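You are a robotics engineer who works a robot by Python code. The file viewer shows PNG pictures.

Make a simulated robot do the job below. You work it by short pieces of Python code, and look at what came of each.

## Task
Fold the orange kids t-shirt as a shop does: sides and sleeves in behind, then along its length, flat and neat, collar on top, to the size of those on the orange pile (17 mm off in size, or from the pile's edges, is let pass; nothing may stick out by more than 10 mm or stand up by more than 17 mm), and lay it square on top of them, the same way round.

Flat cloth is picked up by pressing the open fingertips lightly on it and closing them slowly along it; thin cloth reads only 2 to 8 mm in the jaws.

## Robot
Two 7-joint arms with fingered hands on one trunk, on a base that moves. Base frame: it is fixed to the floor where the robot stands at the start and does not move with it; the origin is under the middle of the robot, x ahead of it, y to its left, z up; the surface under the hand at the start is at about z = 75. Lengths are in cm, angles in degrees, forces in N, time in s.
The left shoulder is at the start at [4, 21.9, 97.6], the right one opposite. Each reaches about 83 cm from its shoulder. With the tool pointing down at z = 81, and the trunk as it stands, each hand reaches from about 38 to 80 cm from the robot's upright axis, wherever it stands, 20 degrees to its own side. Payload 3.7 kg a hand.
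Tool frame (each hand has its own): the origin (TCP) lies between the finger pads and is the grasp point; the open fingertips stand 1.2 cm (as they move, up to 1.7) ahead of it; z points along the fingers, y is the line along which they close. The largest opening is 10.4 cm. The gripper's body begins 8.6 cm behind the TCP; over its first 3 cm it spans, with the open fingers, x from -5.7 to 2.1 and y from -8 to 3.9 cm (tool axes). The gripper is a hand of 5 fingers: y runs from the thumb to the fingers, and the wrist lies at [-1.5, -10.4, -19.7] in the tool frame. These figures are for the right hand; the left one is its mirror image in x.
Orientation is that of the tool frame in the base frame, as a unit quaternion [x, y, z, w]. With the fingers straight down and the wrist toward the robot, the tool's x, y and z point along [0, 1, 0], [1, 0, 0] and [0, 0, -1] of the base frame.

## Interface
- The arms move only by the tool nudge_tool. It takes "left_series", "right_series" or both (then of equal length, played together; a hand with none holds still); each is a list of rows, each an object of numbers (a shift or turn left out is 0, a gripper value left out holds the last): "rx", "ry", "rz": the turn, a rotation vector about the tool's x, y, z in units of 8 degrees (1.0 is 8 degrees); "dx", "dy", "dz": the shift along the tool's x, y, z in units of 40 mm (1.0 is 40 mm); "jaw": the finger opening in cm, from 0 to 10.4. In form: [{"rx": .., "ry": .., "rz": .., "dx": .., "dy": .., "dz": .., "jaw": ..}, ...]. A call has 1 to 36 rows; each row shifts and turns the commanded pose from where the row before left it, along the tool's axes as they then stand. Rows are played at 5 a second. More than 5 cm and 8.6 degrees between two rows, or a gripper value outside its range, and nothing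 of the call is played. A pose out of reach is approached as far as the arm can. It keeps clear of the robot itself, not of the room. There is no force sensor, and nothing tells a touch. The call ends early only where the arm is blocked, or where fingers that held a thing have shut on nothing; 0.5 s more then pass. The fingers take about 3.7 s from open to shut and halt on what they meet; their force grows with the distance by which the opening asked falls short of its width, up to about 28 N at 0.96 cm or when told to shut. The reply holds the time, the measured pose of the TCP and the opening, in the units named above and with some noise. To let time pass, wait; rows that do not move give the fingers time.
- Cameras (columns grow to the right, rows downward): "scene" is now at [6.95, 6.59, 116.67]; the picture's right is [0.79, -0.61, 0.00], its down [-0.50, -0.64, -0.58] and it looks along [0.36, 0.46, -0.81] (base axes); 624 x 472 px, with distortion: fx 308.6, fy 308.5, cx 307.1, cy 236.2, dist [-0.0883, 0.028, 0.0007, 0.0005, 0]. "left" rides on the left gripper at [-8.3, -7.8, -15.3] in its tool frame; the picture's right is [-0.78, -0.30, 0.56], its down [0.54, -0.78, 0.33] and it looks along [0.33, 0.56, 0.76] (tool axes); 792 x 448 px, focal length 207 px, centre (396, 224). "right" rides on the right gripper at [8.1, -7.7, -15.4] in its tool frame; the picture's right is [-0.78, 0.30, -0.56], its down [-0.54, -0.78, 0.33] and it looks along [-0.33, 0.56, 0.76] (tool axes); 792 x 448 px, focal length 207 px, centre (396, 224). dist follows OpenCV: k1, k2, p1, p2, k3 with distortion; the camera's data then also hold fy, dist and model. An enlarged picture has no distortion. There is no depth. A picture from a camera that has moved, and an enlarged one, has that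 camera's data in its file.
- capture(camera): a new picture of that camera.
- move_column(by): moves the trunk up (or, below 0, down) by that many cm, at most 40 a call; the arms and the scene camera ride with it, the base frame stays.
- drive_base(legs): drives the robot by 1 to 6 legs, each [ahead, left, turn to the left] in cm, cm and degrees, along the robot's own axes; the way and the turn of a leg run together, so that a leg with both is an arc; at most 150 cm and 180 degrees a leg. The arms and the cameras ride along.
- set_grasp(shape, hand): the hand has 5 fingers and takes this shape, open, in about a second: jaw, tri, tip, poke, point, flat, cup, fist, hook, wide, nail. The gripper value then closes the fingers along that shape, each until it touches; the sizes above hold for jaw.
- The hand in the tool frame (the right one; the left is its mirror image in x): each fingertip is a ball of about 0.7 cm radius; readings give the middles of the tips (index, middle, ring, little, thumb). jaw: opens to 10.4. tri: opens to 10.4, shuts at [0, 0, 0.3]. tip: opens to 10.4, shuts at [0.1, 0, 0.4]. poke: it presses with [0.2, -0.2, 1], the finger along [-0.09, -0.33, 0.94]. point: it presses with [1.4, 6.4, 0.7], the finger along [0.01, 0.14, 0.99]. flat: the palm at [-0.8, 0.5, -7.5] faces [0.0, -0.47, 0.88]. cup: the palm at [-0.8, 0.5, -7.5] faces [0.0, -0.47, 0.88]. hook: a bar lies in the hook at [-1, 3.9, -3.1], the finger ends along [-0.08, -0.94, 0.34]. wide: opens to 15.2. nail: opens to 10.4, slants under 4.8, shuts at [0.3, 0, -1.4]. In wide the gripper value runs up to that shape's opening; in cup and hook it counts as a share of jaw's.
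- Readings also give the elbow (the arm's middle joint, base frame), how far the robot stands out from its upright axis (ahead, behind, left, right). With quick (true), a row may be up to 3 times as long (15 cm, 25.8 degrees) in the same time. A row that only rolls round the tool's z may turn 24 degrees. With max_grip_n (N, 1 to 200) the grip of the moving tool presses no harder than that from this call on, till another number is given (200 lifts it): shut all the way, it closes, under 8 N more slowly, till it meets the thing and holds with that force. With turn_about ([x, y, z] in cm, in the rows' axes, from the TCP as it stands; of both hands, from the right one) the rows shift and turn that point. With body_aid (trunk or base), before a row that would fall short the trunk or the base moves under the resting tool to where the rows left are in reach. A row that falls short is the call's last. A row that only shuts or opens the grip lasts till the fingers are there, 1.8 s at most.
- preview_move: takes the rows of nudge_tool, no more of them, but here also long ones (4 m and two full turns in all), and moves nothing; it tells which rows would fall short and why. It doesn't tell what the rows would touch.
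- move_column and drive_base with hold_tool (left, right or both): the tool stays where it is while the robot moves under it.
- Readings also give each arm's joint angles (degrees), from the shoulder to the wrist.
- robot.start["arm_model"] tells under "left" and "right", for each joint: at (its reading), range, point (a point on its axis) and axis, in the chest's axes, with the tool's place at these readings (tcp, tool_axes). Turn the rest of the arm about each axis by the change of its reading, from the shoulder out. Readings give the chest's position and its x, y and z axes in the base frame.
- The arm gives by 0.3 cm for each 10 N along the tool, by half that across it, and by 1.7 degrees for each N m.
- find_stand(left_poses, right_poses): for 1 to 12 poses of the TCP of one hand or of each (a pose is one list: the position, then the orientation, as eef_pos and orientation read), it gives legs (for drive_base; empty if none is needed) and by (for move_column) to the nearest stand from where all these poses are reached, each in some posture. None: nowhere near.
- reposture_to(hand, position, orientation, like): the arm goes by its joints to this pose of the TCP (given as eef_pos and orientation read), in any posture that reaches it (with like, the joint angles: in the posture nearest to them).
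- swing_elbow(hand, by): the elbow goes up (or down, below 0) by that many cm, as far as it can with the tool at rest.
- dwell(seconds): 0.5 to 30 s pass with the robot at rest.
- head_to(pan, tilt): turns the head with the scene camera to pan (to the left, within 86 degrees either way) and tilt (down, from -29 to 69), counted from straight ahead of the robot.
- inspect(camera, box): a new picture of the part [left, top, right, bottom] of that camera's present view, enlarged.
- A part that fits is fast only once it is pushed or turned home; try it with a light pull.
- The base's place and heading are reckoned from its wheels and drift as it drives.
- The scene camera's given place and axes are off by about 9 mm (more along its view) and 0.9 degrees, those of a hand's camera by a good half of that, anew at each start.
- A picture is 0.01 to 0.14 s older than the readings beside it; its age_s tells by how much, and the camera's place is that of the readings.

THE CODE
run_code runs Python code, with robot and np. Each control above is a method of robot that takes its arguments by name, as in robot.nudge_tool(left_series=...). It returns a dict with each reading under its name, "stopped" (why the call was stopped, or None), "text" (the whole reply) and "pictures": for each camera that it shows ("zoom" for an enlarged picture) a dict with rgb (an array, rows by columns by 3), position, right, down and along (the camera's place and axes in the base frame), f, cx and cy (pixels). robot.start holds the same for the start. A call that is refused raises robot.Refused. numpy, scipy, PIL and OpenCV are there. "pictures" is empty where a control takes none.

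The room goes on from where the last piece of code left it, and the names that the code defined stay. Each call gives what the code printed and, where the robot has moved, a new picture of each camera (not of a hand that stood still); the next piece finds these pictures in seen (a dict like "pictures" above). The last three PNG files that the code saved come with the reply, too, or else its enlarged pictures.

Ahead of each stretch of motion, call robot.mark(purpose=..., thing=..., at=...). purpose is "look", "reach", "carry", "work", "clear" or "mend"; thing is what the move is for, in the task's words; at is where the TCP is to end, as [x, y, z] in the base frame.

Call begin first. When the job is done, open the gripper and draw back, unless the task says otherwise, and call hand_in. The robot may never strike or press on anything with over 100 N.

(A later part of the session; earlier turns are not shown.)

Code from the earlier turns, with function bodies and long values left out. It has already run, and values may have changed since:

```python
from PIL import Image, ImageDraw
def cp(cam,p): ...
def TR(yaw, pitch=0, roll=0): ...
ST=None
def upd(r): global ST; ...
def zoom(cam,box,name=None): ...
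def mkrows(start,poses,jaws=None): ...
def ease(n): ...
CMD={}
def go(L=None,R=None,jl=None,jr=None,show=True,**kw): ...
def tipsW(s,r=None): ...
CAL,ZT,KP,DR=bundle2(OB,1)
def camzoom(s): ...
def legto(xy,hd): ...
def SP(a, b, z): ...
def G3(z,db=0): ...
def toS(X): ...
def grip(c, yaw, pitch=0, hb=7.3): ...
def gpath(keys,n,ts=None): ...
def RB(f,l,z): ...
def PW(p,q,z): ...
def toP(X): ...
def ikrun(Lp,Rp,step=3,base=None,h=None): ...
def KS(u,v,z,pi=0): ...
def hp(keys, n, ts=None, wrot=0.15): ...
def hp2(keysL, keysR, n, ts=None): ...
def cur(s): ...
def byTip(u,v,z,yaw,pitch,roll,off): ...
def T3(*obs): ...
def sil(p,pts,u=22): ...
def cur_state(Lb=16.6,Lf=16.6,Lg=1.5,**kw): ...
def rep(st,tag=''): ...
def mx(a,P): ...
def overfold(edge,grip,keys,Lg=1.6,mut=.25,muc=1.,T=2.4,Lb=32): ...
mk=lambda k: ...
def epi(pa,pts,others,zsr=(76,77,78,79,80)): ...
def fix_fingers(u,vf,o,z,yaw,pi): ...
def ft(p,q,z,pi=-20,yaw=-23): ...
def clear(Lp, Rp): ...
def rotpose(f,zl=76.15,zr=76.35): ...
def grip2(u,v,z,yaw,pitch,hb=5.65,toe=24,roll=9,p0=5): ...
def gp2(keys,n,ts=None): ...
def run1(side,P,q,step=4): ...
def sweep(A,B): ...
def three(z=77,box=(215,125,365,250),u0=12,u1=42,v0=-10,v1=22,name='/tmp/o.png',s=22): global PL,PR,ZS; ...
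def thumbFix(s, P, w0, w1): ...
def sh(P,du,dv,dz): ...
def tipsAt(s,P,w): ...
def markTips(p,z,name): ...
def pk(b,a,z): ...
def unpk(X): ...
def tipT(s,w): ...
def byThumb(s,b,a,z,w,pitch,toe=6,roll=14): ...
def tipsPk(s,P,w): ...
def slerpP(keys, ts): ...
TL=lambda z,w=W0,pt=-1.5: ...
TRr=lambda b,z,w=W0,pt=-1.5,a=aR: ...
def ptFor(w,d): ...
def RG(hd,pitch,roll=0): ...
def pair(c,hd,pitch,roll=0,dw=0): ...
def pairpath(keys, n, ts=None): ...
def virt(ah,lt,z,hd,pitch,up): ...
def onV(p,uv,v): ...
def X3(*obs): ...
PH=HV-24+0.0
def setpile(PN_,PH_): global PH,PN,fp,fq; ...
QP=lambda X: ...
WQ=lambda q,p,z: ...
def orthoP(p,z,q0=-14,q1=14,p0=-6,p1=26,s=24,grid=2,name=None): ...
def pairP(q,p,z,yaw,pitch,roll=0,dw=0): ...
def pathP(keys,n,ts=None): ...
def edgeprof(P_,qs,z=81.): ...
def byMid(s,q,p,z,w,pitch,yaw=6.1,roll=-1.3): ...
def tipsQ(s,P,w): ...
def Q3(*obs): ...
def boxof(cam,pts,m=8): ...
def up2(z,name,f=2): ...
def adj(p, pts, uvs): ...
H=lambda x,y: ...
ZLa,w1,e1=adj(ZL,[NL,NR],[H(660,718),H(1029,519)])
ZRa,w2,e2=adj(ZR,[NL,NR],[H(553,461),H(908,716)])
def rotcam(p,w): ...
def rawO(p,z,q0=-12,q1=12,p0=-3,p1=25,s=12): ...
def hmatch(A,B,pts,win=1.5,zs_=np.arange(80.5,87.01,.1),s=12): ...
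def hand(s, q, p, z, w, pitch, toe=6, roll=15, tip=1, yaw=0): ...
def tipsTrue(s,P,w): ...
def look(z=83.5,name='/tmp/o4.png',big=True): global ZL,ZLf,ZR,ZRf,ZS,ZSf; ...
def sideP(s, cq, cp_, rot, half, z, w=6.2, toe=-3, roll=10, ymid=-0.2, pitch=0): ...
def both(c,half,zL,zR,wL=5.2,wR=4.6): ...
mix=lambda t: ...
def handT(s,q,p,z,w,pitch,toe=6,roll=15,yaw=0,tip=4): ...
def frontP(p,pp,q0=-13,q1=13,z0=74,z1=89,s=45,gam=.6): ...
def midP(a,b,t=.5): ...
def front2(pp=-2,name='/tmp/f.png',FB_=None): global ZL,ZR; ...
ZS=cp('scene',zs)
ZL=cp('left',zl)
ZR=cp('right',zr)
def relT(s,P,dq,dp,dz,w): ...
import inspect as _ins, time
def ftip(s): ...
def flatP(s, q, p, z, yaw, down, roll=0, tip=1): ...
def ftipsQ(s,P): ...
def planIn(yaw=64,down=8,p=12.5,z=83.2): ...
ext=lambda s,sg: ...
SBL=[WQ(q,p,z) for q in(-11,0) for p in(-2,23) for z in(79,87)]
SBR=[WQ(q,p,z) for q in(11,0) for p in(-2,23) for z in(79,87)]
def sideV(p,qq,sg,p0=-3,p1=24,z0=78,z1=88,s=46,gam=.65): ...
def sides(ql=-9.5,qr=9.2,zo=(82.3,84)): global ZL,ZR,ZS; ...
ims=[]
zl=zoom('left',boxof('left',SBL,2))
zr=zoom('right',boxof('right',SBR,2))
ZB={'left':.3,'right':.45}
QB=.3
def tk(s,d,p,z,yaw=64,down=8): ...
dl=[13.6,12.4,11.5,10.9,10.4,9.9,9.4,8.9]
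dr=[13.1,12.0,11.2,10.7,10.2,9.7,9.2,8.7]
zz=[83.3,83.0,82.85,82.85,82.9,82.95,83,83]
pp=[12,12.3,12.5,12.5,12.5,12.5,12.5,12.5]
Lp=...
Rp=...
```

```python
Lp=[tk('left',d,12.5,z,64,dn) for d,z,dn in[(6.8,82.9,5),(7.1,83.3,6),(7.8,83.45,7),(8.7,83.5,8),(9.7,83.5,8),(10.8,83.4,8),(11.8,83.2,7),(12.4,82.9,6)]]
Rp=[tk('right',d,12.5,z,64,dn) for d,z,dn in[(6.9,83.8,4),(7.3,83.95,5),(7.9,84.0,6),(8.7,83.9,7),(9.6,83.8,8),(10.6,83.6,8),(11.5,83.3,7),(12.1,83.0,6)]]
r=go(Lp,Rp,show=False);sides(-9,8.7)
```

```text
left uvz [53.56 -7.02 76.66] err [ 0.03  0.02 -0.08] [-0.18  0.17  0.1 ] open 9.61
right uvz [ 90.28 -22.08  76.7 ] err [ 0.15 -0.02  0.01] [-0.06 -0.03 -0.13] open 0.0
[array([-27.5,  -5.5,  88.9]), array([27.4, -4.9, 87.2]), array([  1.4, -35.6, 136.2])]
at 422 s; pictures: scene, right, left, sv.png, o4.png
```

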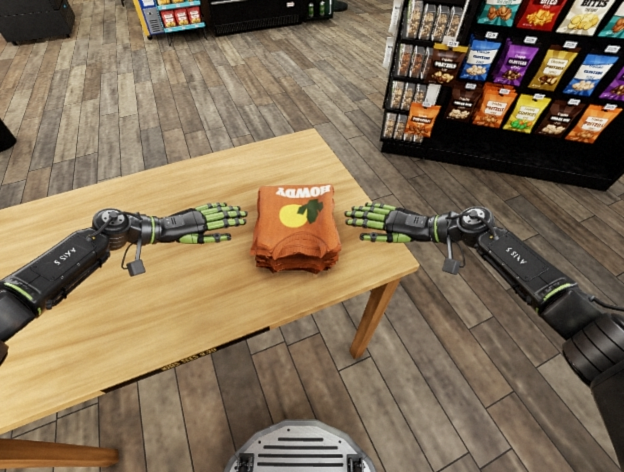

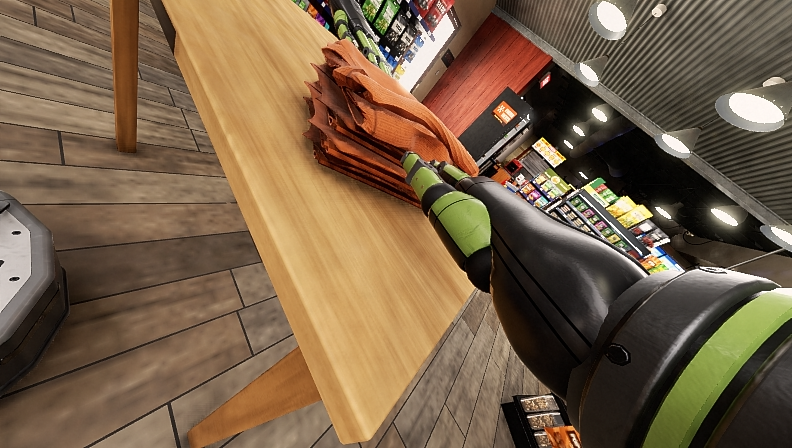

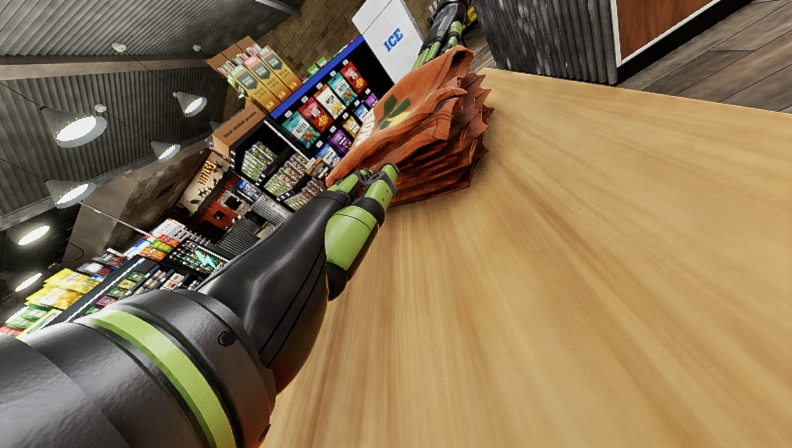

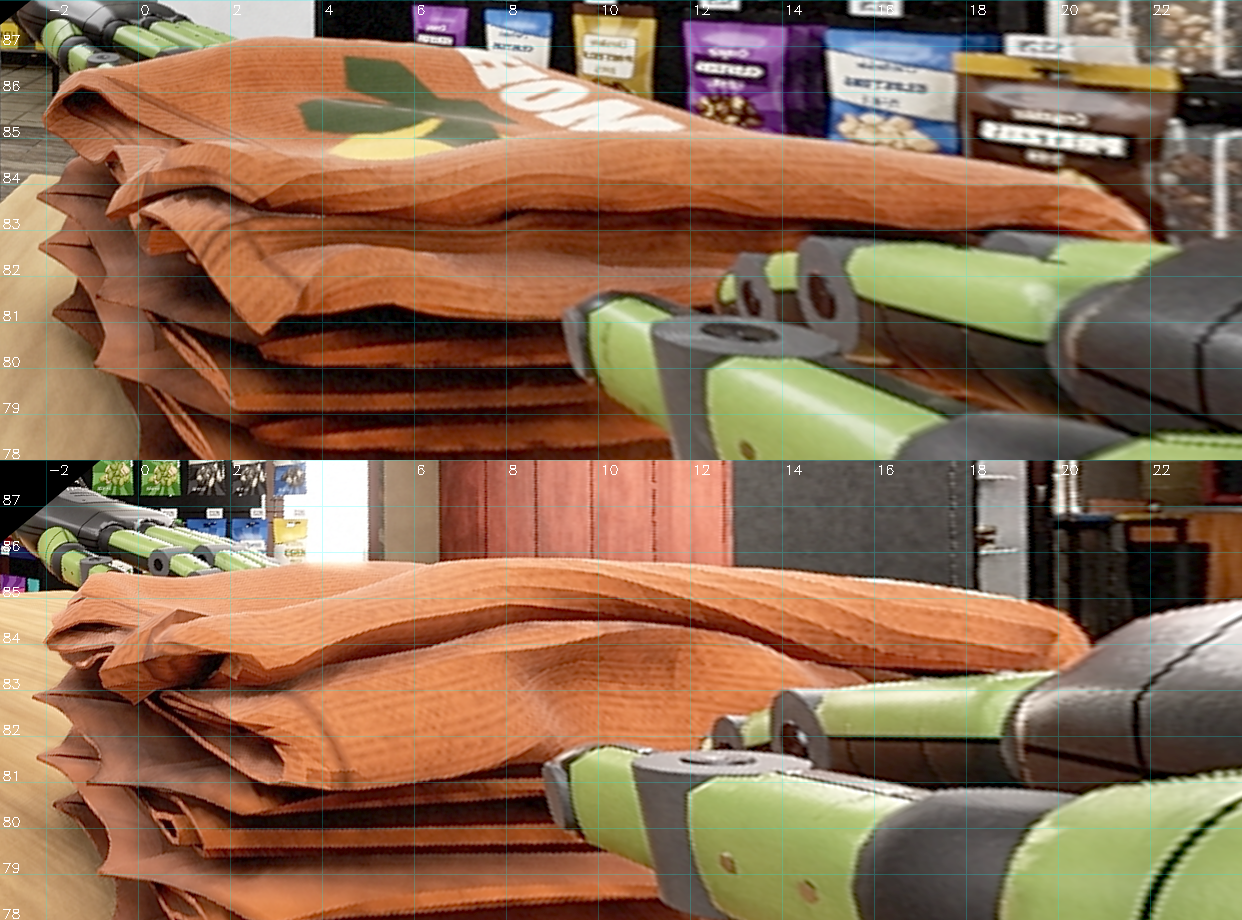

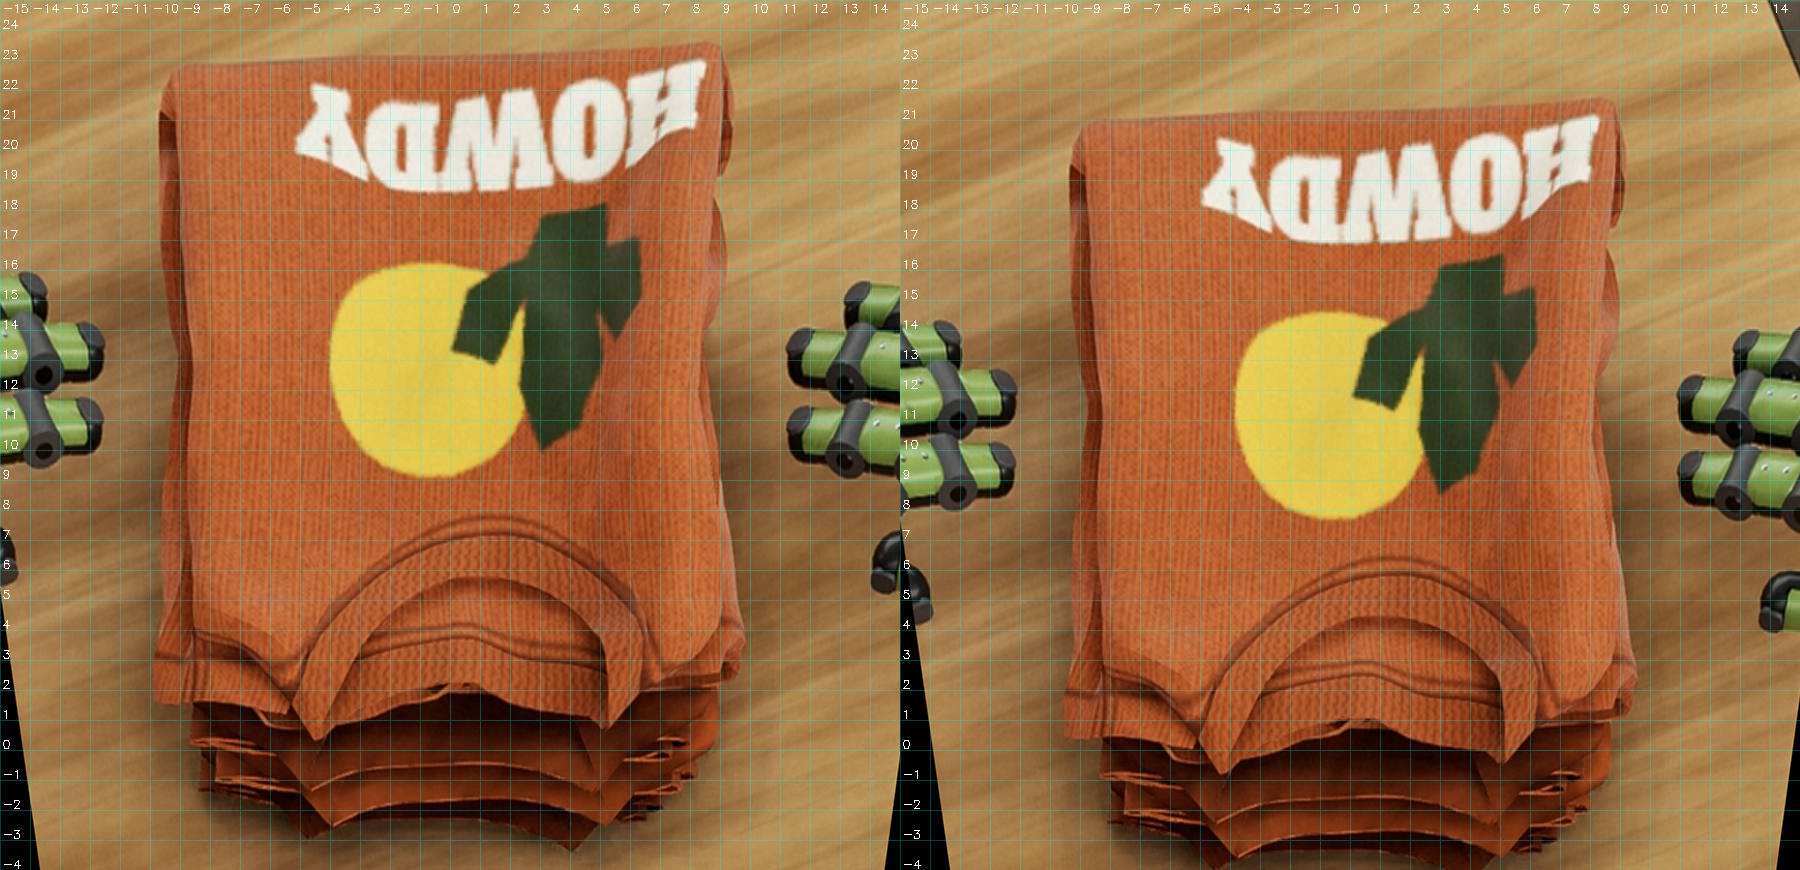

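```python
Lk=[(12.3,11.0,82.9,6),(12.1,8.5,82.9,6),(11.7,6.3,82.9,6),(11.0,5.6,82.9,6),(10.3,5.5,82.9,6),(9.6,5.5,82.9,6),(9.1,5.5,82.8,6),(8.8,5.5,82.55,5),(8.5,5.5,82.45,5),(8.1,5.5,82.45,4),(7.7,5.5,82.45,4),(7.3,5.5,82.45,4)]
Rk=[(11.7,12.4,83.6,6),(10.8,12.2,84.2,6),(9.8,12,84.4,6),(9.0,12,84.5,6),(8.3,12,84.5,6),(7.7,12,84.35,6),(7.2,12,84.0,6),(6.75,12,83.55,6),(6.35,12,83.05,6),(6.0,12,82.6,6),(5.6,12,82.45,5),(5.1,12,82.45,5)]
Lp=[tk('left',d,p,z,64,dn) for d,p,z,dn in Lk];Rp=[tk('right',d,p,z,y,dn) for (d,p,z,dn),y in zip(Rk,[66,69,72]+[74]*9)]
print(ftipsQ('right',Rp[-1]).round(1),ftipsQ('left',Lp[-1]).round(1),mx(CMD['left'],Lp),mx(CMD['right'],Rp))
pv=robot.preview_move(left_series=mkrows(CMD['left'],Lp),right_series=mkrows(CMD['right'],Rp));print(pv['text'][:60])
robot.mark(purpose='work',thing='side folds of the orange t-shirt',at=Rp[-1][0].round(1).tolist())
if pv['text'].startswith('every row'): r=go(Lp,Rp,show=False);sides(-8.5,8)
```

```text
[[ 5.7  9.6 82. ]
 [ 5.1 12.  82. ]
 [ 6.6 14.  82. ]
 [ 9.7 15.4 82.3]
 [ 9.2  5.6 82.5]] [[ -7.1   3.   82.2]
 [ -7.    5.5  82.2]
 [ -8.8   7.2  82.2]
 [-12.1   8.1  82.4]
 [ -9.9  -1.5  82.5]] (np.float64(2.51), np.float64(1.0)) (np.float64(0.93), np.float64(3.0))
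every row is in reach
left fingertips at the last pose, as n
left uvz [ 55.87 -15.41  75.89] err [ 0.06 -0.04 -0.09] [-0.18  0.01  0.2 ] open 9.61
right uvz [ 84.83 -18.69  76.26] err [ 0.25 -0.07  0.28] [ 0.95 -0.52 -0.17] open 0.0
[array([-22.5, -12.6,  87.7]), array([23.5, -2.4, 86.3]), array([  1.4, -35.7, 136.3])]
at 425 s; pictures: scene, right, left, sv.png, o4.png
```

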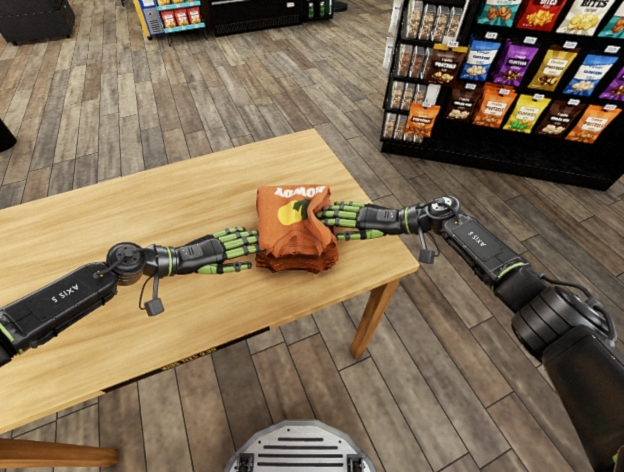

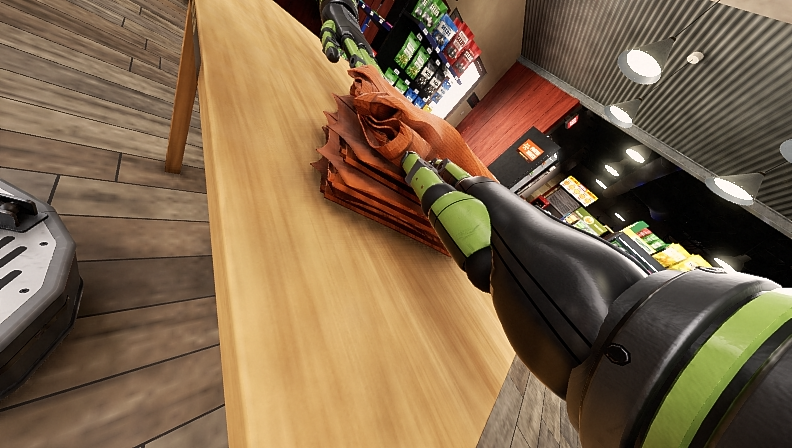

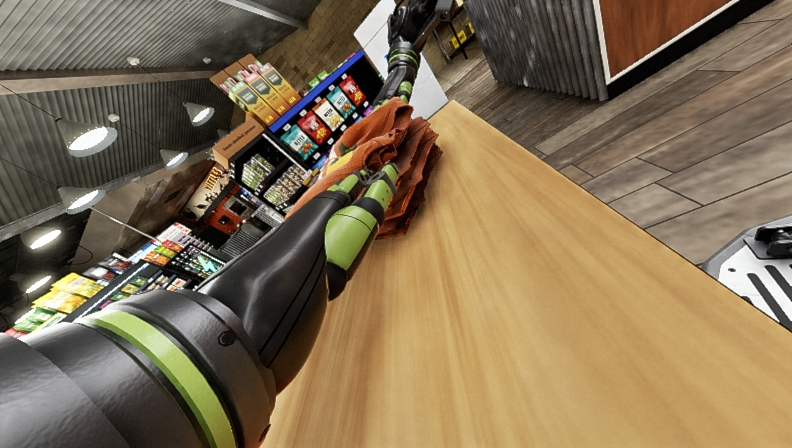

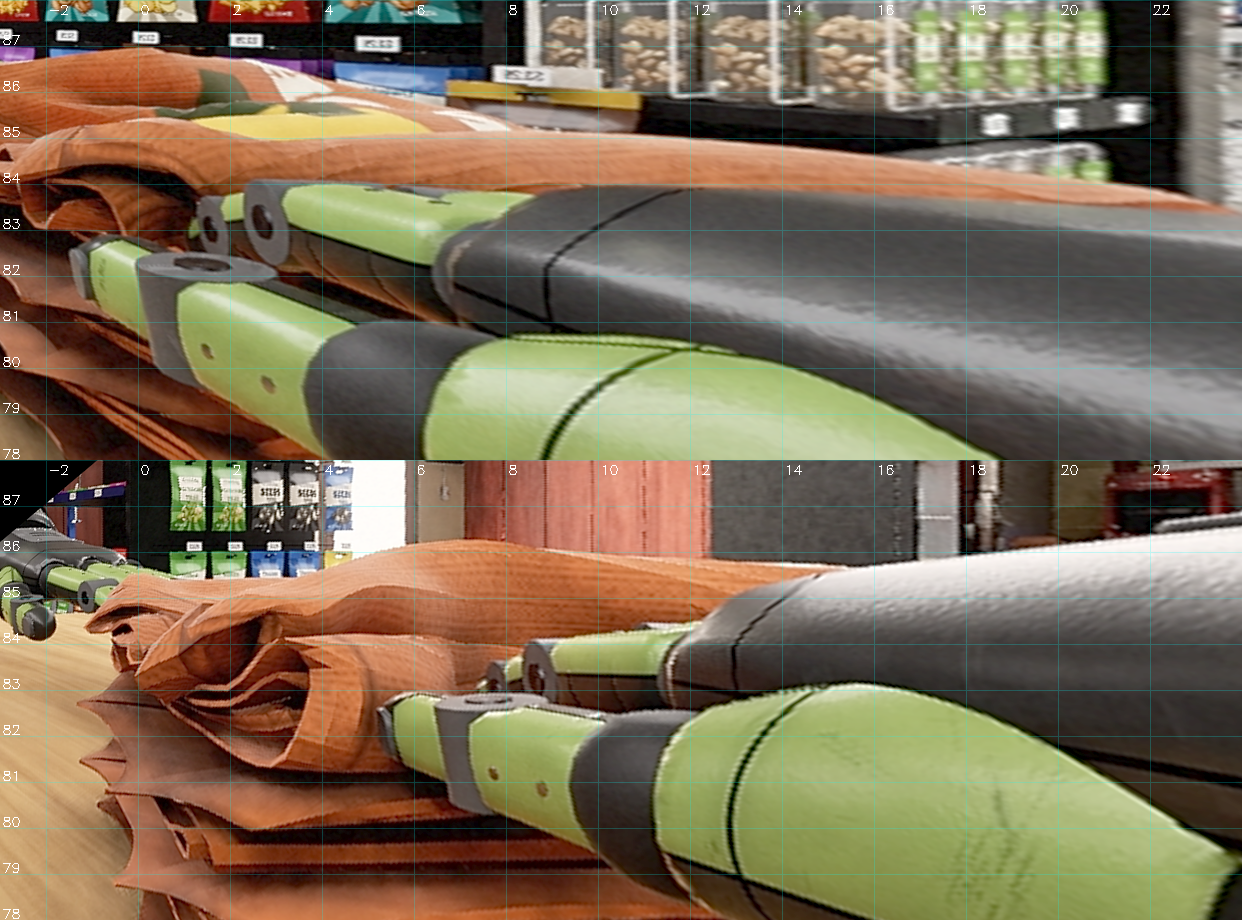

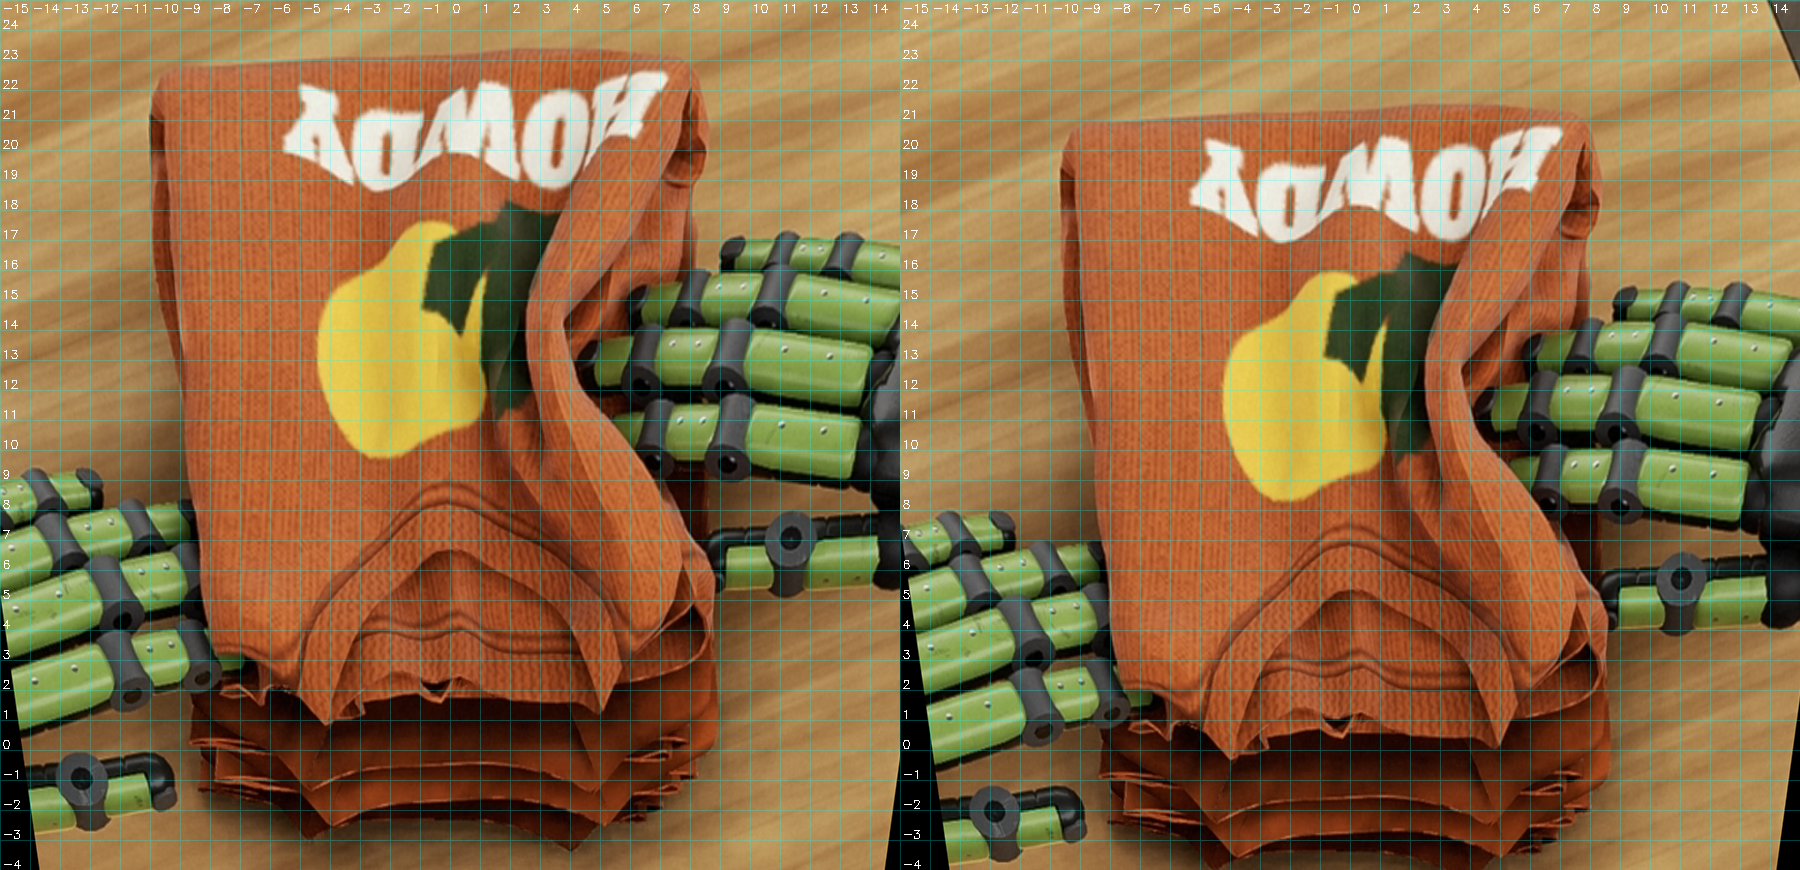

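```python
zs=zoom('scene',[300,185,350,260]);up2(zs,'/tmp/zs.png',2.5)
zr=zoom('right',boxof('right',[WQ(q,p,z) for q in(4,9) for p in(1,12) for z in(80.5,87)],4));up2(zr,'/tmp/zr.png',1.6)
print(ST['right_fingertips'],ST['left_fingertips']);print([QP(t).round(2) for t in tipsW('right')],[QP(t).round(2) for t in tipsW('left')])
```

```text
[[1.07, 9.72, -2.59], [-1.11, 10.69, -2.1], [-3.28, 9.77, -2.34], [-5.45, 7.6, -3.65], [3.98, 5.57, -4.72]] [[-1.17, 9.6, -2.41], [1.13, 10.64, -1.99], [3.33, 9.81, -2.41], [5.48, 7.5, -3.61], [-4.06, 5.6, -4.69]]
[array([ 5.72,  9.98, 82.6 ]), array([ 5.28, 12.38, 82.56]), array([ 6.79, 14.2 , 82.4 ]), array([ 9.81, 15.58, 82.71]), array([ 9.38,  5.89, 82.84])] [array([-7.01,  3.18, 82.03]), array([-7.02,  5.74, 82.08]), array([-8.83,  7.3 , 82.12]), array([-12.11,   8.08,  82.26]), array([-9.85, -1.44, 82.47])]
at 429 s; pictures: zs.png, zr.png
```

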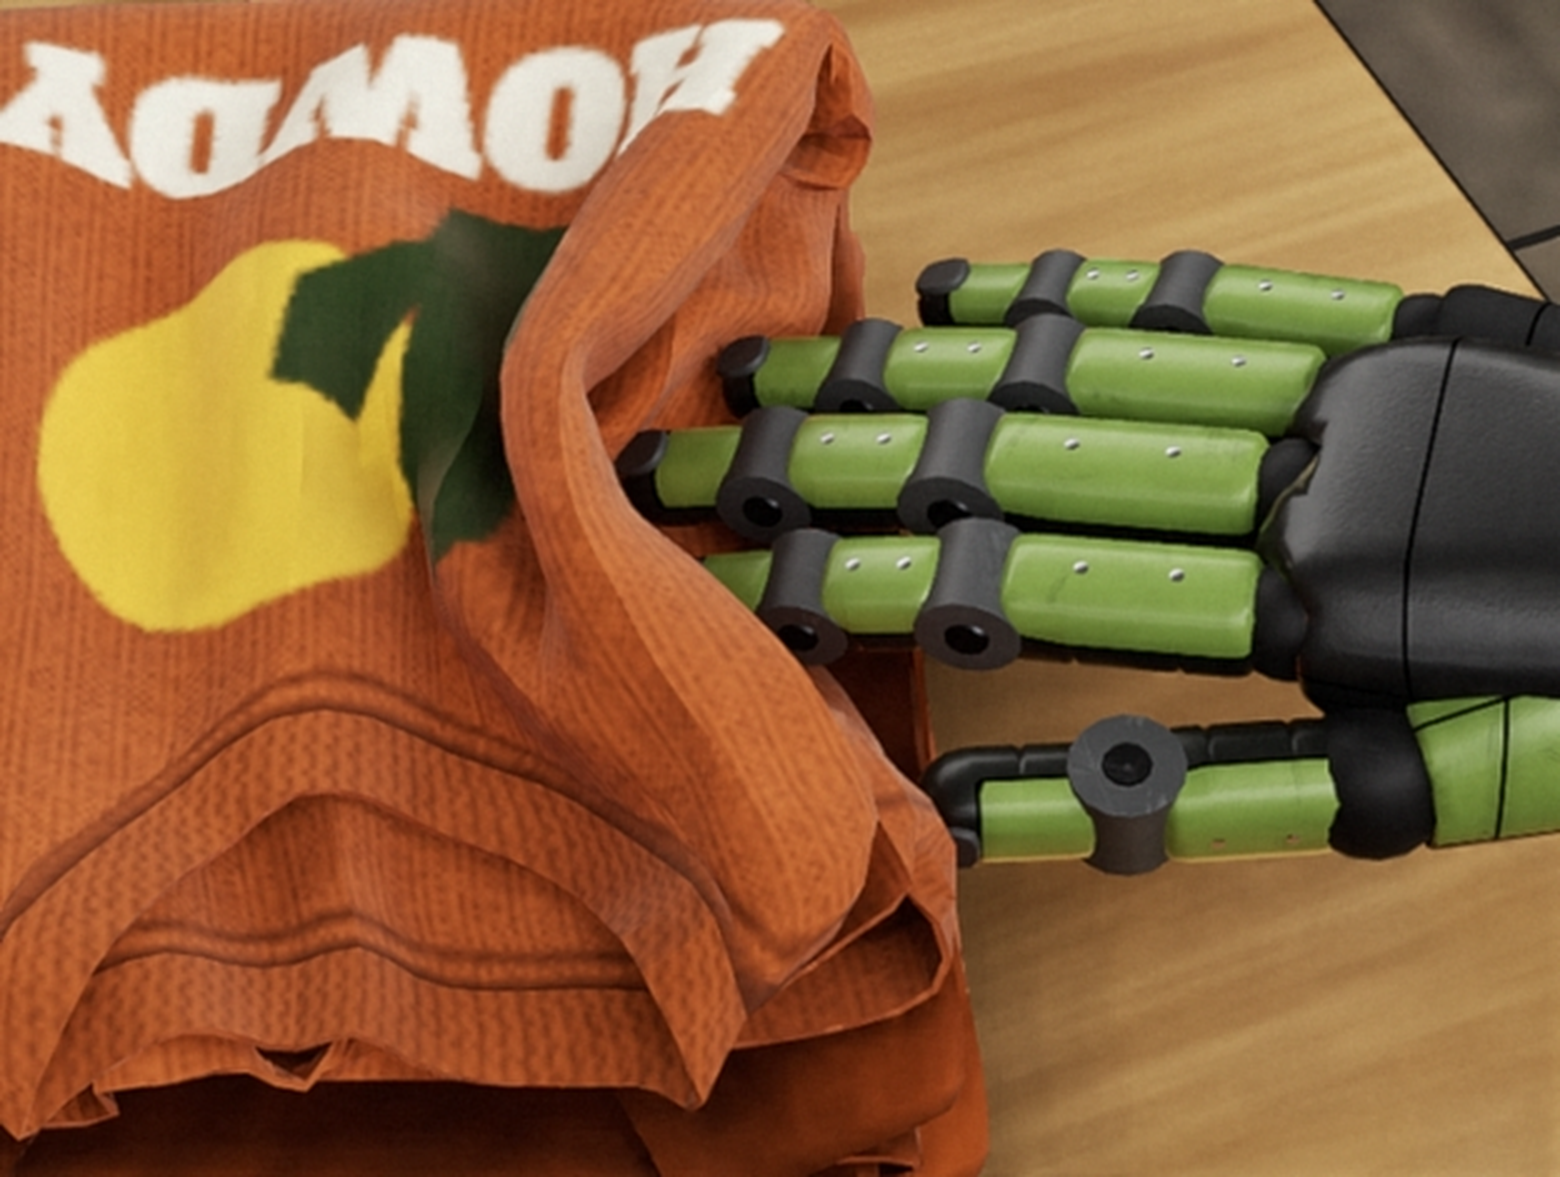

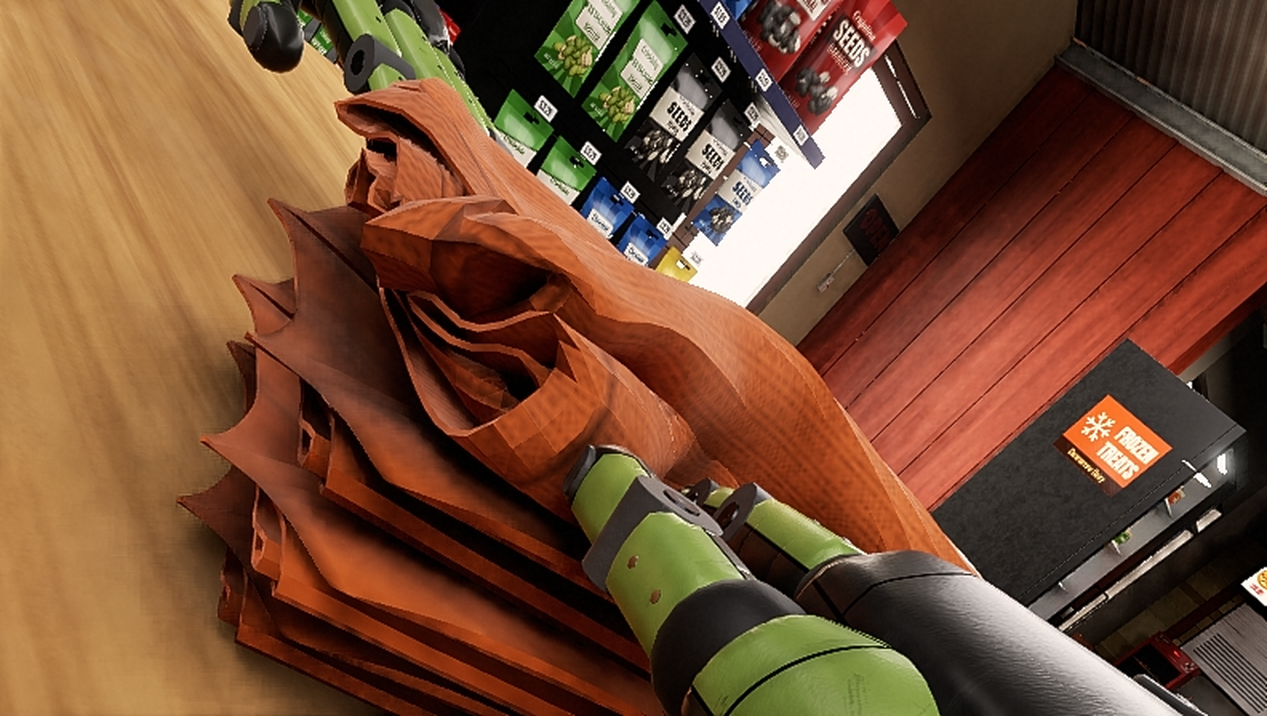

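```python
Lk=[(7.3,82.45,4),(7.35,82.45,4),(7.4,82.45,4),(7.45,82.9,5),(7.7,83.3,6),(8.3,83.45,7),(9.1,83.5,8),(10,83.5,8),(11,83.4,8),(11.9,83.3,7),(12.4,83.2,6)]
Rk=[(5.5,82.55,5),(5.95,82.6,5),(6.4,82.65,5),(6.45,83.3,6),(6.6,83.9,6),(7.2,84.2,7),(8.1,84.25,8),(9.2,84.15,8),(10.4,83.9,8),(11.6,83.6,7),(12.3,83.3,6)]
Lp=[tk('left',d,5.5,z,64,dn) for d,z,dn in Lk];Rp=[tk('right',d,12,z,74,dn) for d,z,dn in Rk]
r=go(Lp,Rp,show=False);sides(-9,8.5)
```

```text
left uvz [ 50.85 -13.48  76.92] err [ 0.04  0.06 -0.12] [-0.05  0.03 -0.1 ] open 9.61
right uvz [ 91.4  -21.55  76.98] err [ 0.17  0.07 -0.01] [-0.09  0.16  0.11] open 9.61
[array([-27.5, -12.5,  89.2]), array([30.4, -2.4, 87.5]), array([  1.4, -35.6, 136.2])]
at 434 s; pictures: scene, right, left, sv.png, o4.png
```

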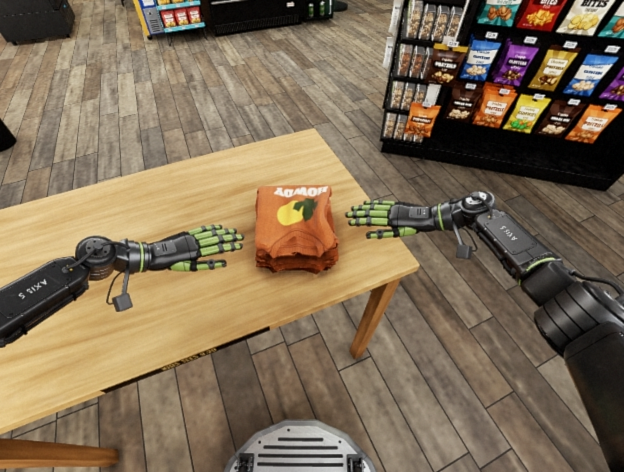

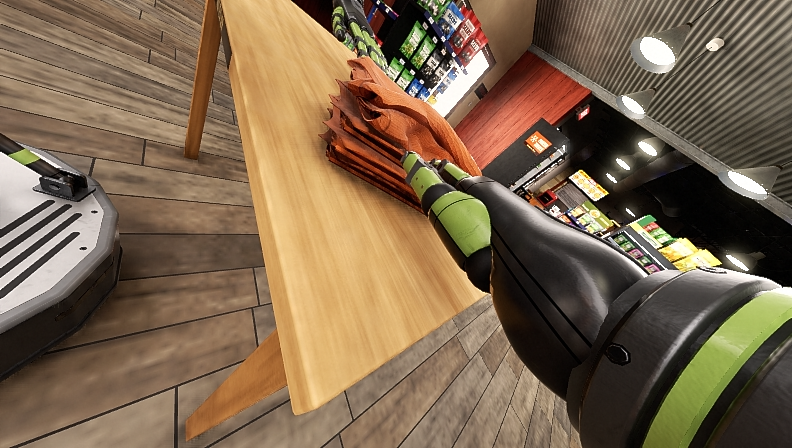

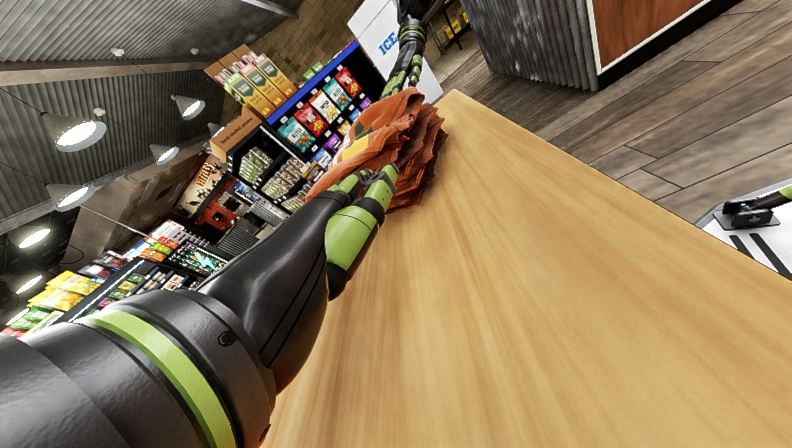

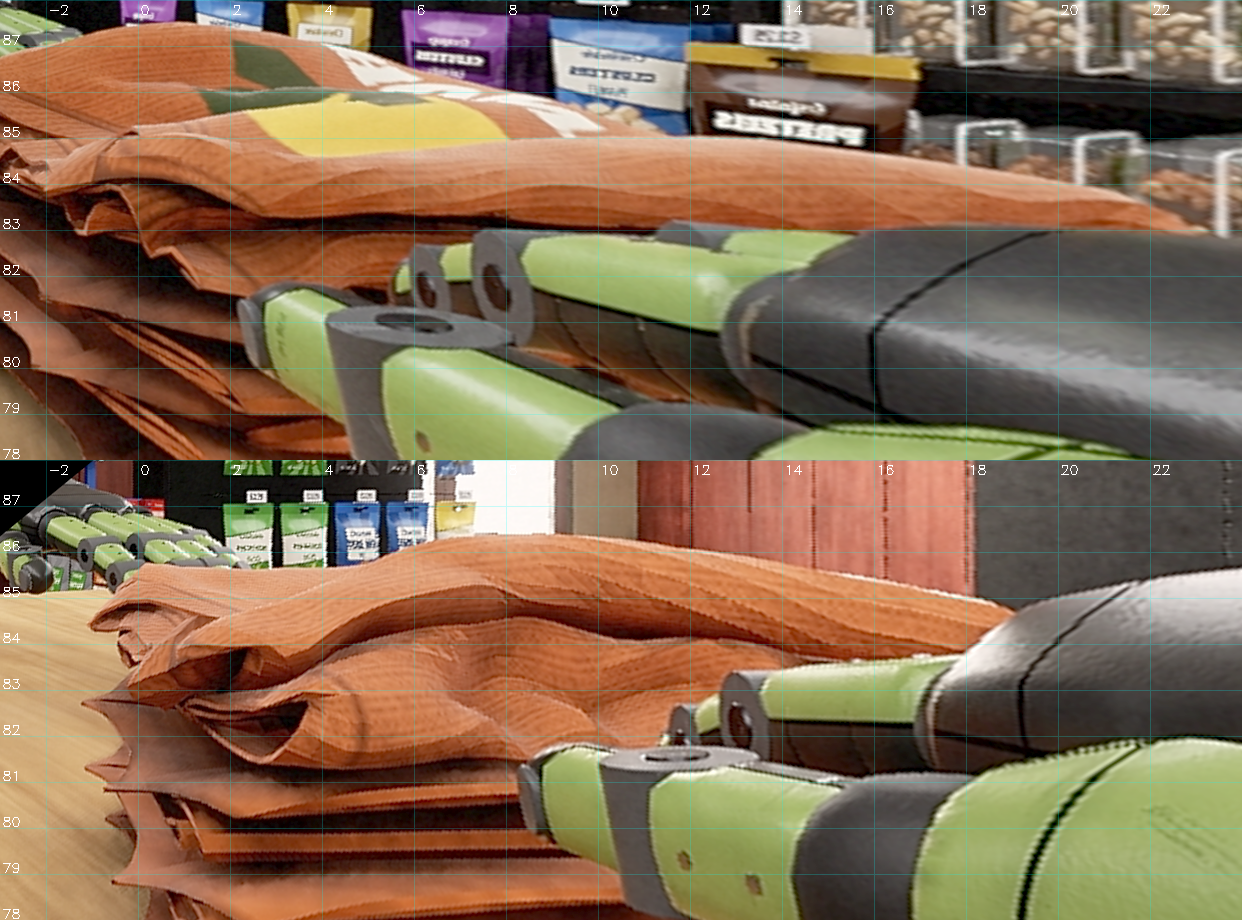

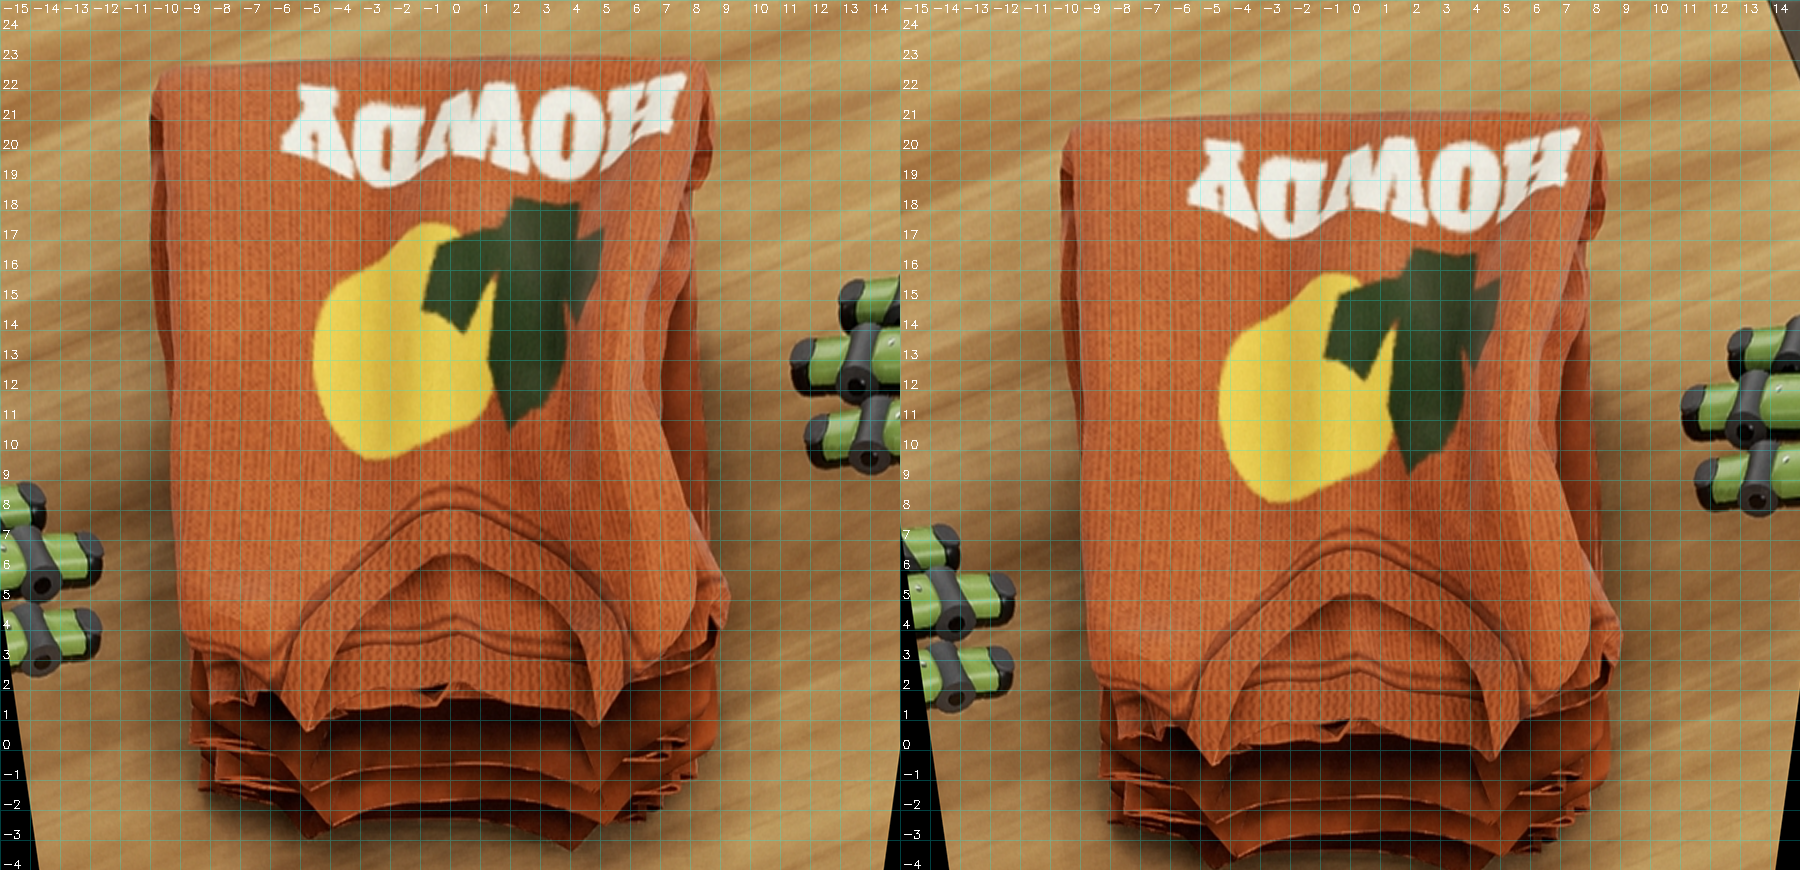

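```python
def LP(q,p,z,yaw=-72,pitch=0,roll=0): return (WQ(q,p,z),TR(PH+yaw,pitch,roll))
print(QP(CMD['left'][0]).round(1))
A1=LP(-11,6.5,92.5,-68,12);A2=LP(-2,8.2,92.5,-71,5);A3=LP(5.4,9.5,89,-72,0)
L1=slerpP([CMD['left'],LP(-17.5,3.6,85,-65,19),A1],ease(6));L2=slerpP([A1,A2,A3],ease(7))
print(mx(CMD['left'],L1+L2))
pv=robot.preview_move(left_series=mkrows(CMD['left'],L1+L2+[LP(5.4,9.5,85.6),LP(3,10.7,90.5),LP(7.5,9.5,85)]));print(pv['text'][:400])
for P in L1: print(ftipsQ('left',P)[[1,4]].round(1).tolist())
ikrun(L1+L2,[CMD['right']]*13,3)
```

```text
[-19.8   0.6  77. ]
(np.float64(4.01), np.float64(2.75))
every row is in reach
left fingertips at the last pose, as now bent (base frame): [[45.9, -35.3, 87.4], [48.2, -35.9, 87.0], [50.3, -34.8, 87.4], [52.1, -32.2, 88.6], [42.4, -31.7, 89.7]]
[[-11.8, 6.2, 84.8], [-14.6, -0.8, 85.4]]
[[-10.8, 7.4, 87.8], [-13.6, 0.5, 88.5]]
[[-9.1, 8.7, 90.9], [-12.0, 1.7, 91.9]]
[[-6.6, 9.8, 93.7], [-9.6, 2.9, 94.8]]
[[-3.9, 10.7, 95.7], [-7.1, 3.9, 97.1]]
[[-2.1, 11.1, 96.7], [-5.3, 4.4, 98.3]]
[ 51.  54. -64.  89. -68.  41. 123.] [ 50.  32. -53.  43. -60.  65.  86.] 0.01 arms 39.2 cams 56.9
[ 67.  44. -70.  87. -79.  51. 143.] [ 50.  32. -53.  43. -60.  65.  86.] 0.0 arms 35.4 cams 52.0
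[ 73.  31. -74.  79. -85.  54. 150.] [ 50.  32. -53.  43. -60.  65.  86.] 0.0 arms 29.2 cams 45.1
[ 75.  14. -79.  64. -89.  56. 152.] [ 50.  32. -53.  43. -60.  65.  86.] 0.0 arms 21.1 cams 36.1
[ 75.  11. -79.  60. -89.  56. 151.] [ 50.  32. -53.  43. -60.  65.  86.] 0.0 arms 19.5 cams 34.4
at 434 s; pictures: scene
```

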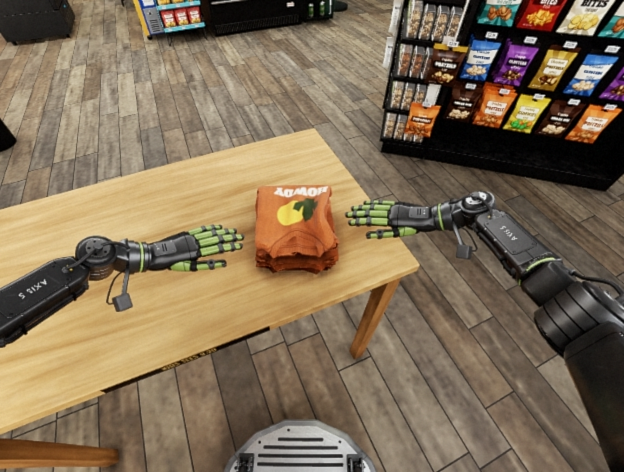

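```python
robot.mark(purpose='mend',thing='top half of the orange t-shirt, right edge',at=LP(5.4,9.5,85.6)[0].round(1).tolist())
r=go(L1,None,show=False);upd(robot.set_grasp(shape='jaw',hand='left'))
r=go(L2,None,jl=[8.5,7.5,6.5,5.5,4.6,4.0,4.0],show=False)
PB2=[WQ(q,p,z) for q in(-10,10) for p in(0,23) for z in(81,86)]
def views(z=85):
    global ZL,ZR,ZS,zl,zr,zs
    zl=zoom('left',boxof('left',[WQ(q,p,z_) for q in(-2,10) for p in(0,20) for z_ in(82,88)],2));ZL=cp('left',zl)
    zr=zoom('right',boxof('right',[WQ(q,p,z_) for q in(3,9) for p in(0,22) for z_ in(80,91)],2));ZR=rotcam(cp('right',zr),w2)
    zs=zoom('scene',[262,165,360,270]);ZS=cp('scene',zs)
    Image.fromarray(markTips(ZL,zl,None)).resize((int(zl['rgb'].shape[1]*1.6),int(zl['rgb'].shape[0]*1.6)),Image.LANCZOS).save('/tmp/zl.png')
    Image.fromarray(sideV(ZR,6,1,z0=79,z1=93)).save('/tmp/sv.png')
    Image.fromarray(markTips(ZS,zs,None)).resize((int(zs['rgb'].shape[1]*2),int(zs['rgb'].shape[0]*2)),Image.LANCZOS).save('/tmp/zs.png')
    print('left tips',[QP(t).round(2).tolist() for t in tipsW('left')])
views()
```

```text
left uvz [ 61.25 -11.37  92.42] err [ 0.1   0.05 -0.08] [ 0.08  0.27 -0.18] open 9.61
right uvz [ 91.52 -21.58  76.97] err [ 0.17 -0.05 -0.02] [-0.09  0.16  0.11] open 9.61
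left uvz [ 77.57 -14.94  88.99] err [ 0.04  0.01 -0.01] [-0.12  0.11 -0.01] open 4.05
right uvz [ 91.57 -21.65  76.95] err [ 0.11 -0.12 -0.04] [-0.19  0.2  -0.01] open 9.61
left tips [[8.23, 9.83, 88.61], [7.63, 11.47, 88.56], [7.24, 12.94, 89.02], [6.92, 14.57, 90.2], [2.75, 8.68, 88.68]]
at 439 s; pictures: scene, left, zl.png, sv.png, zs.png
```

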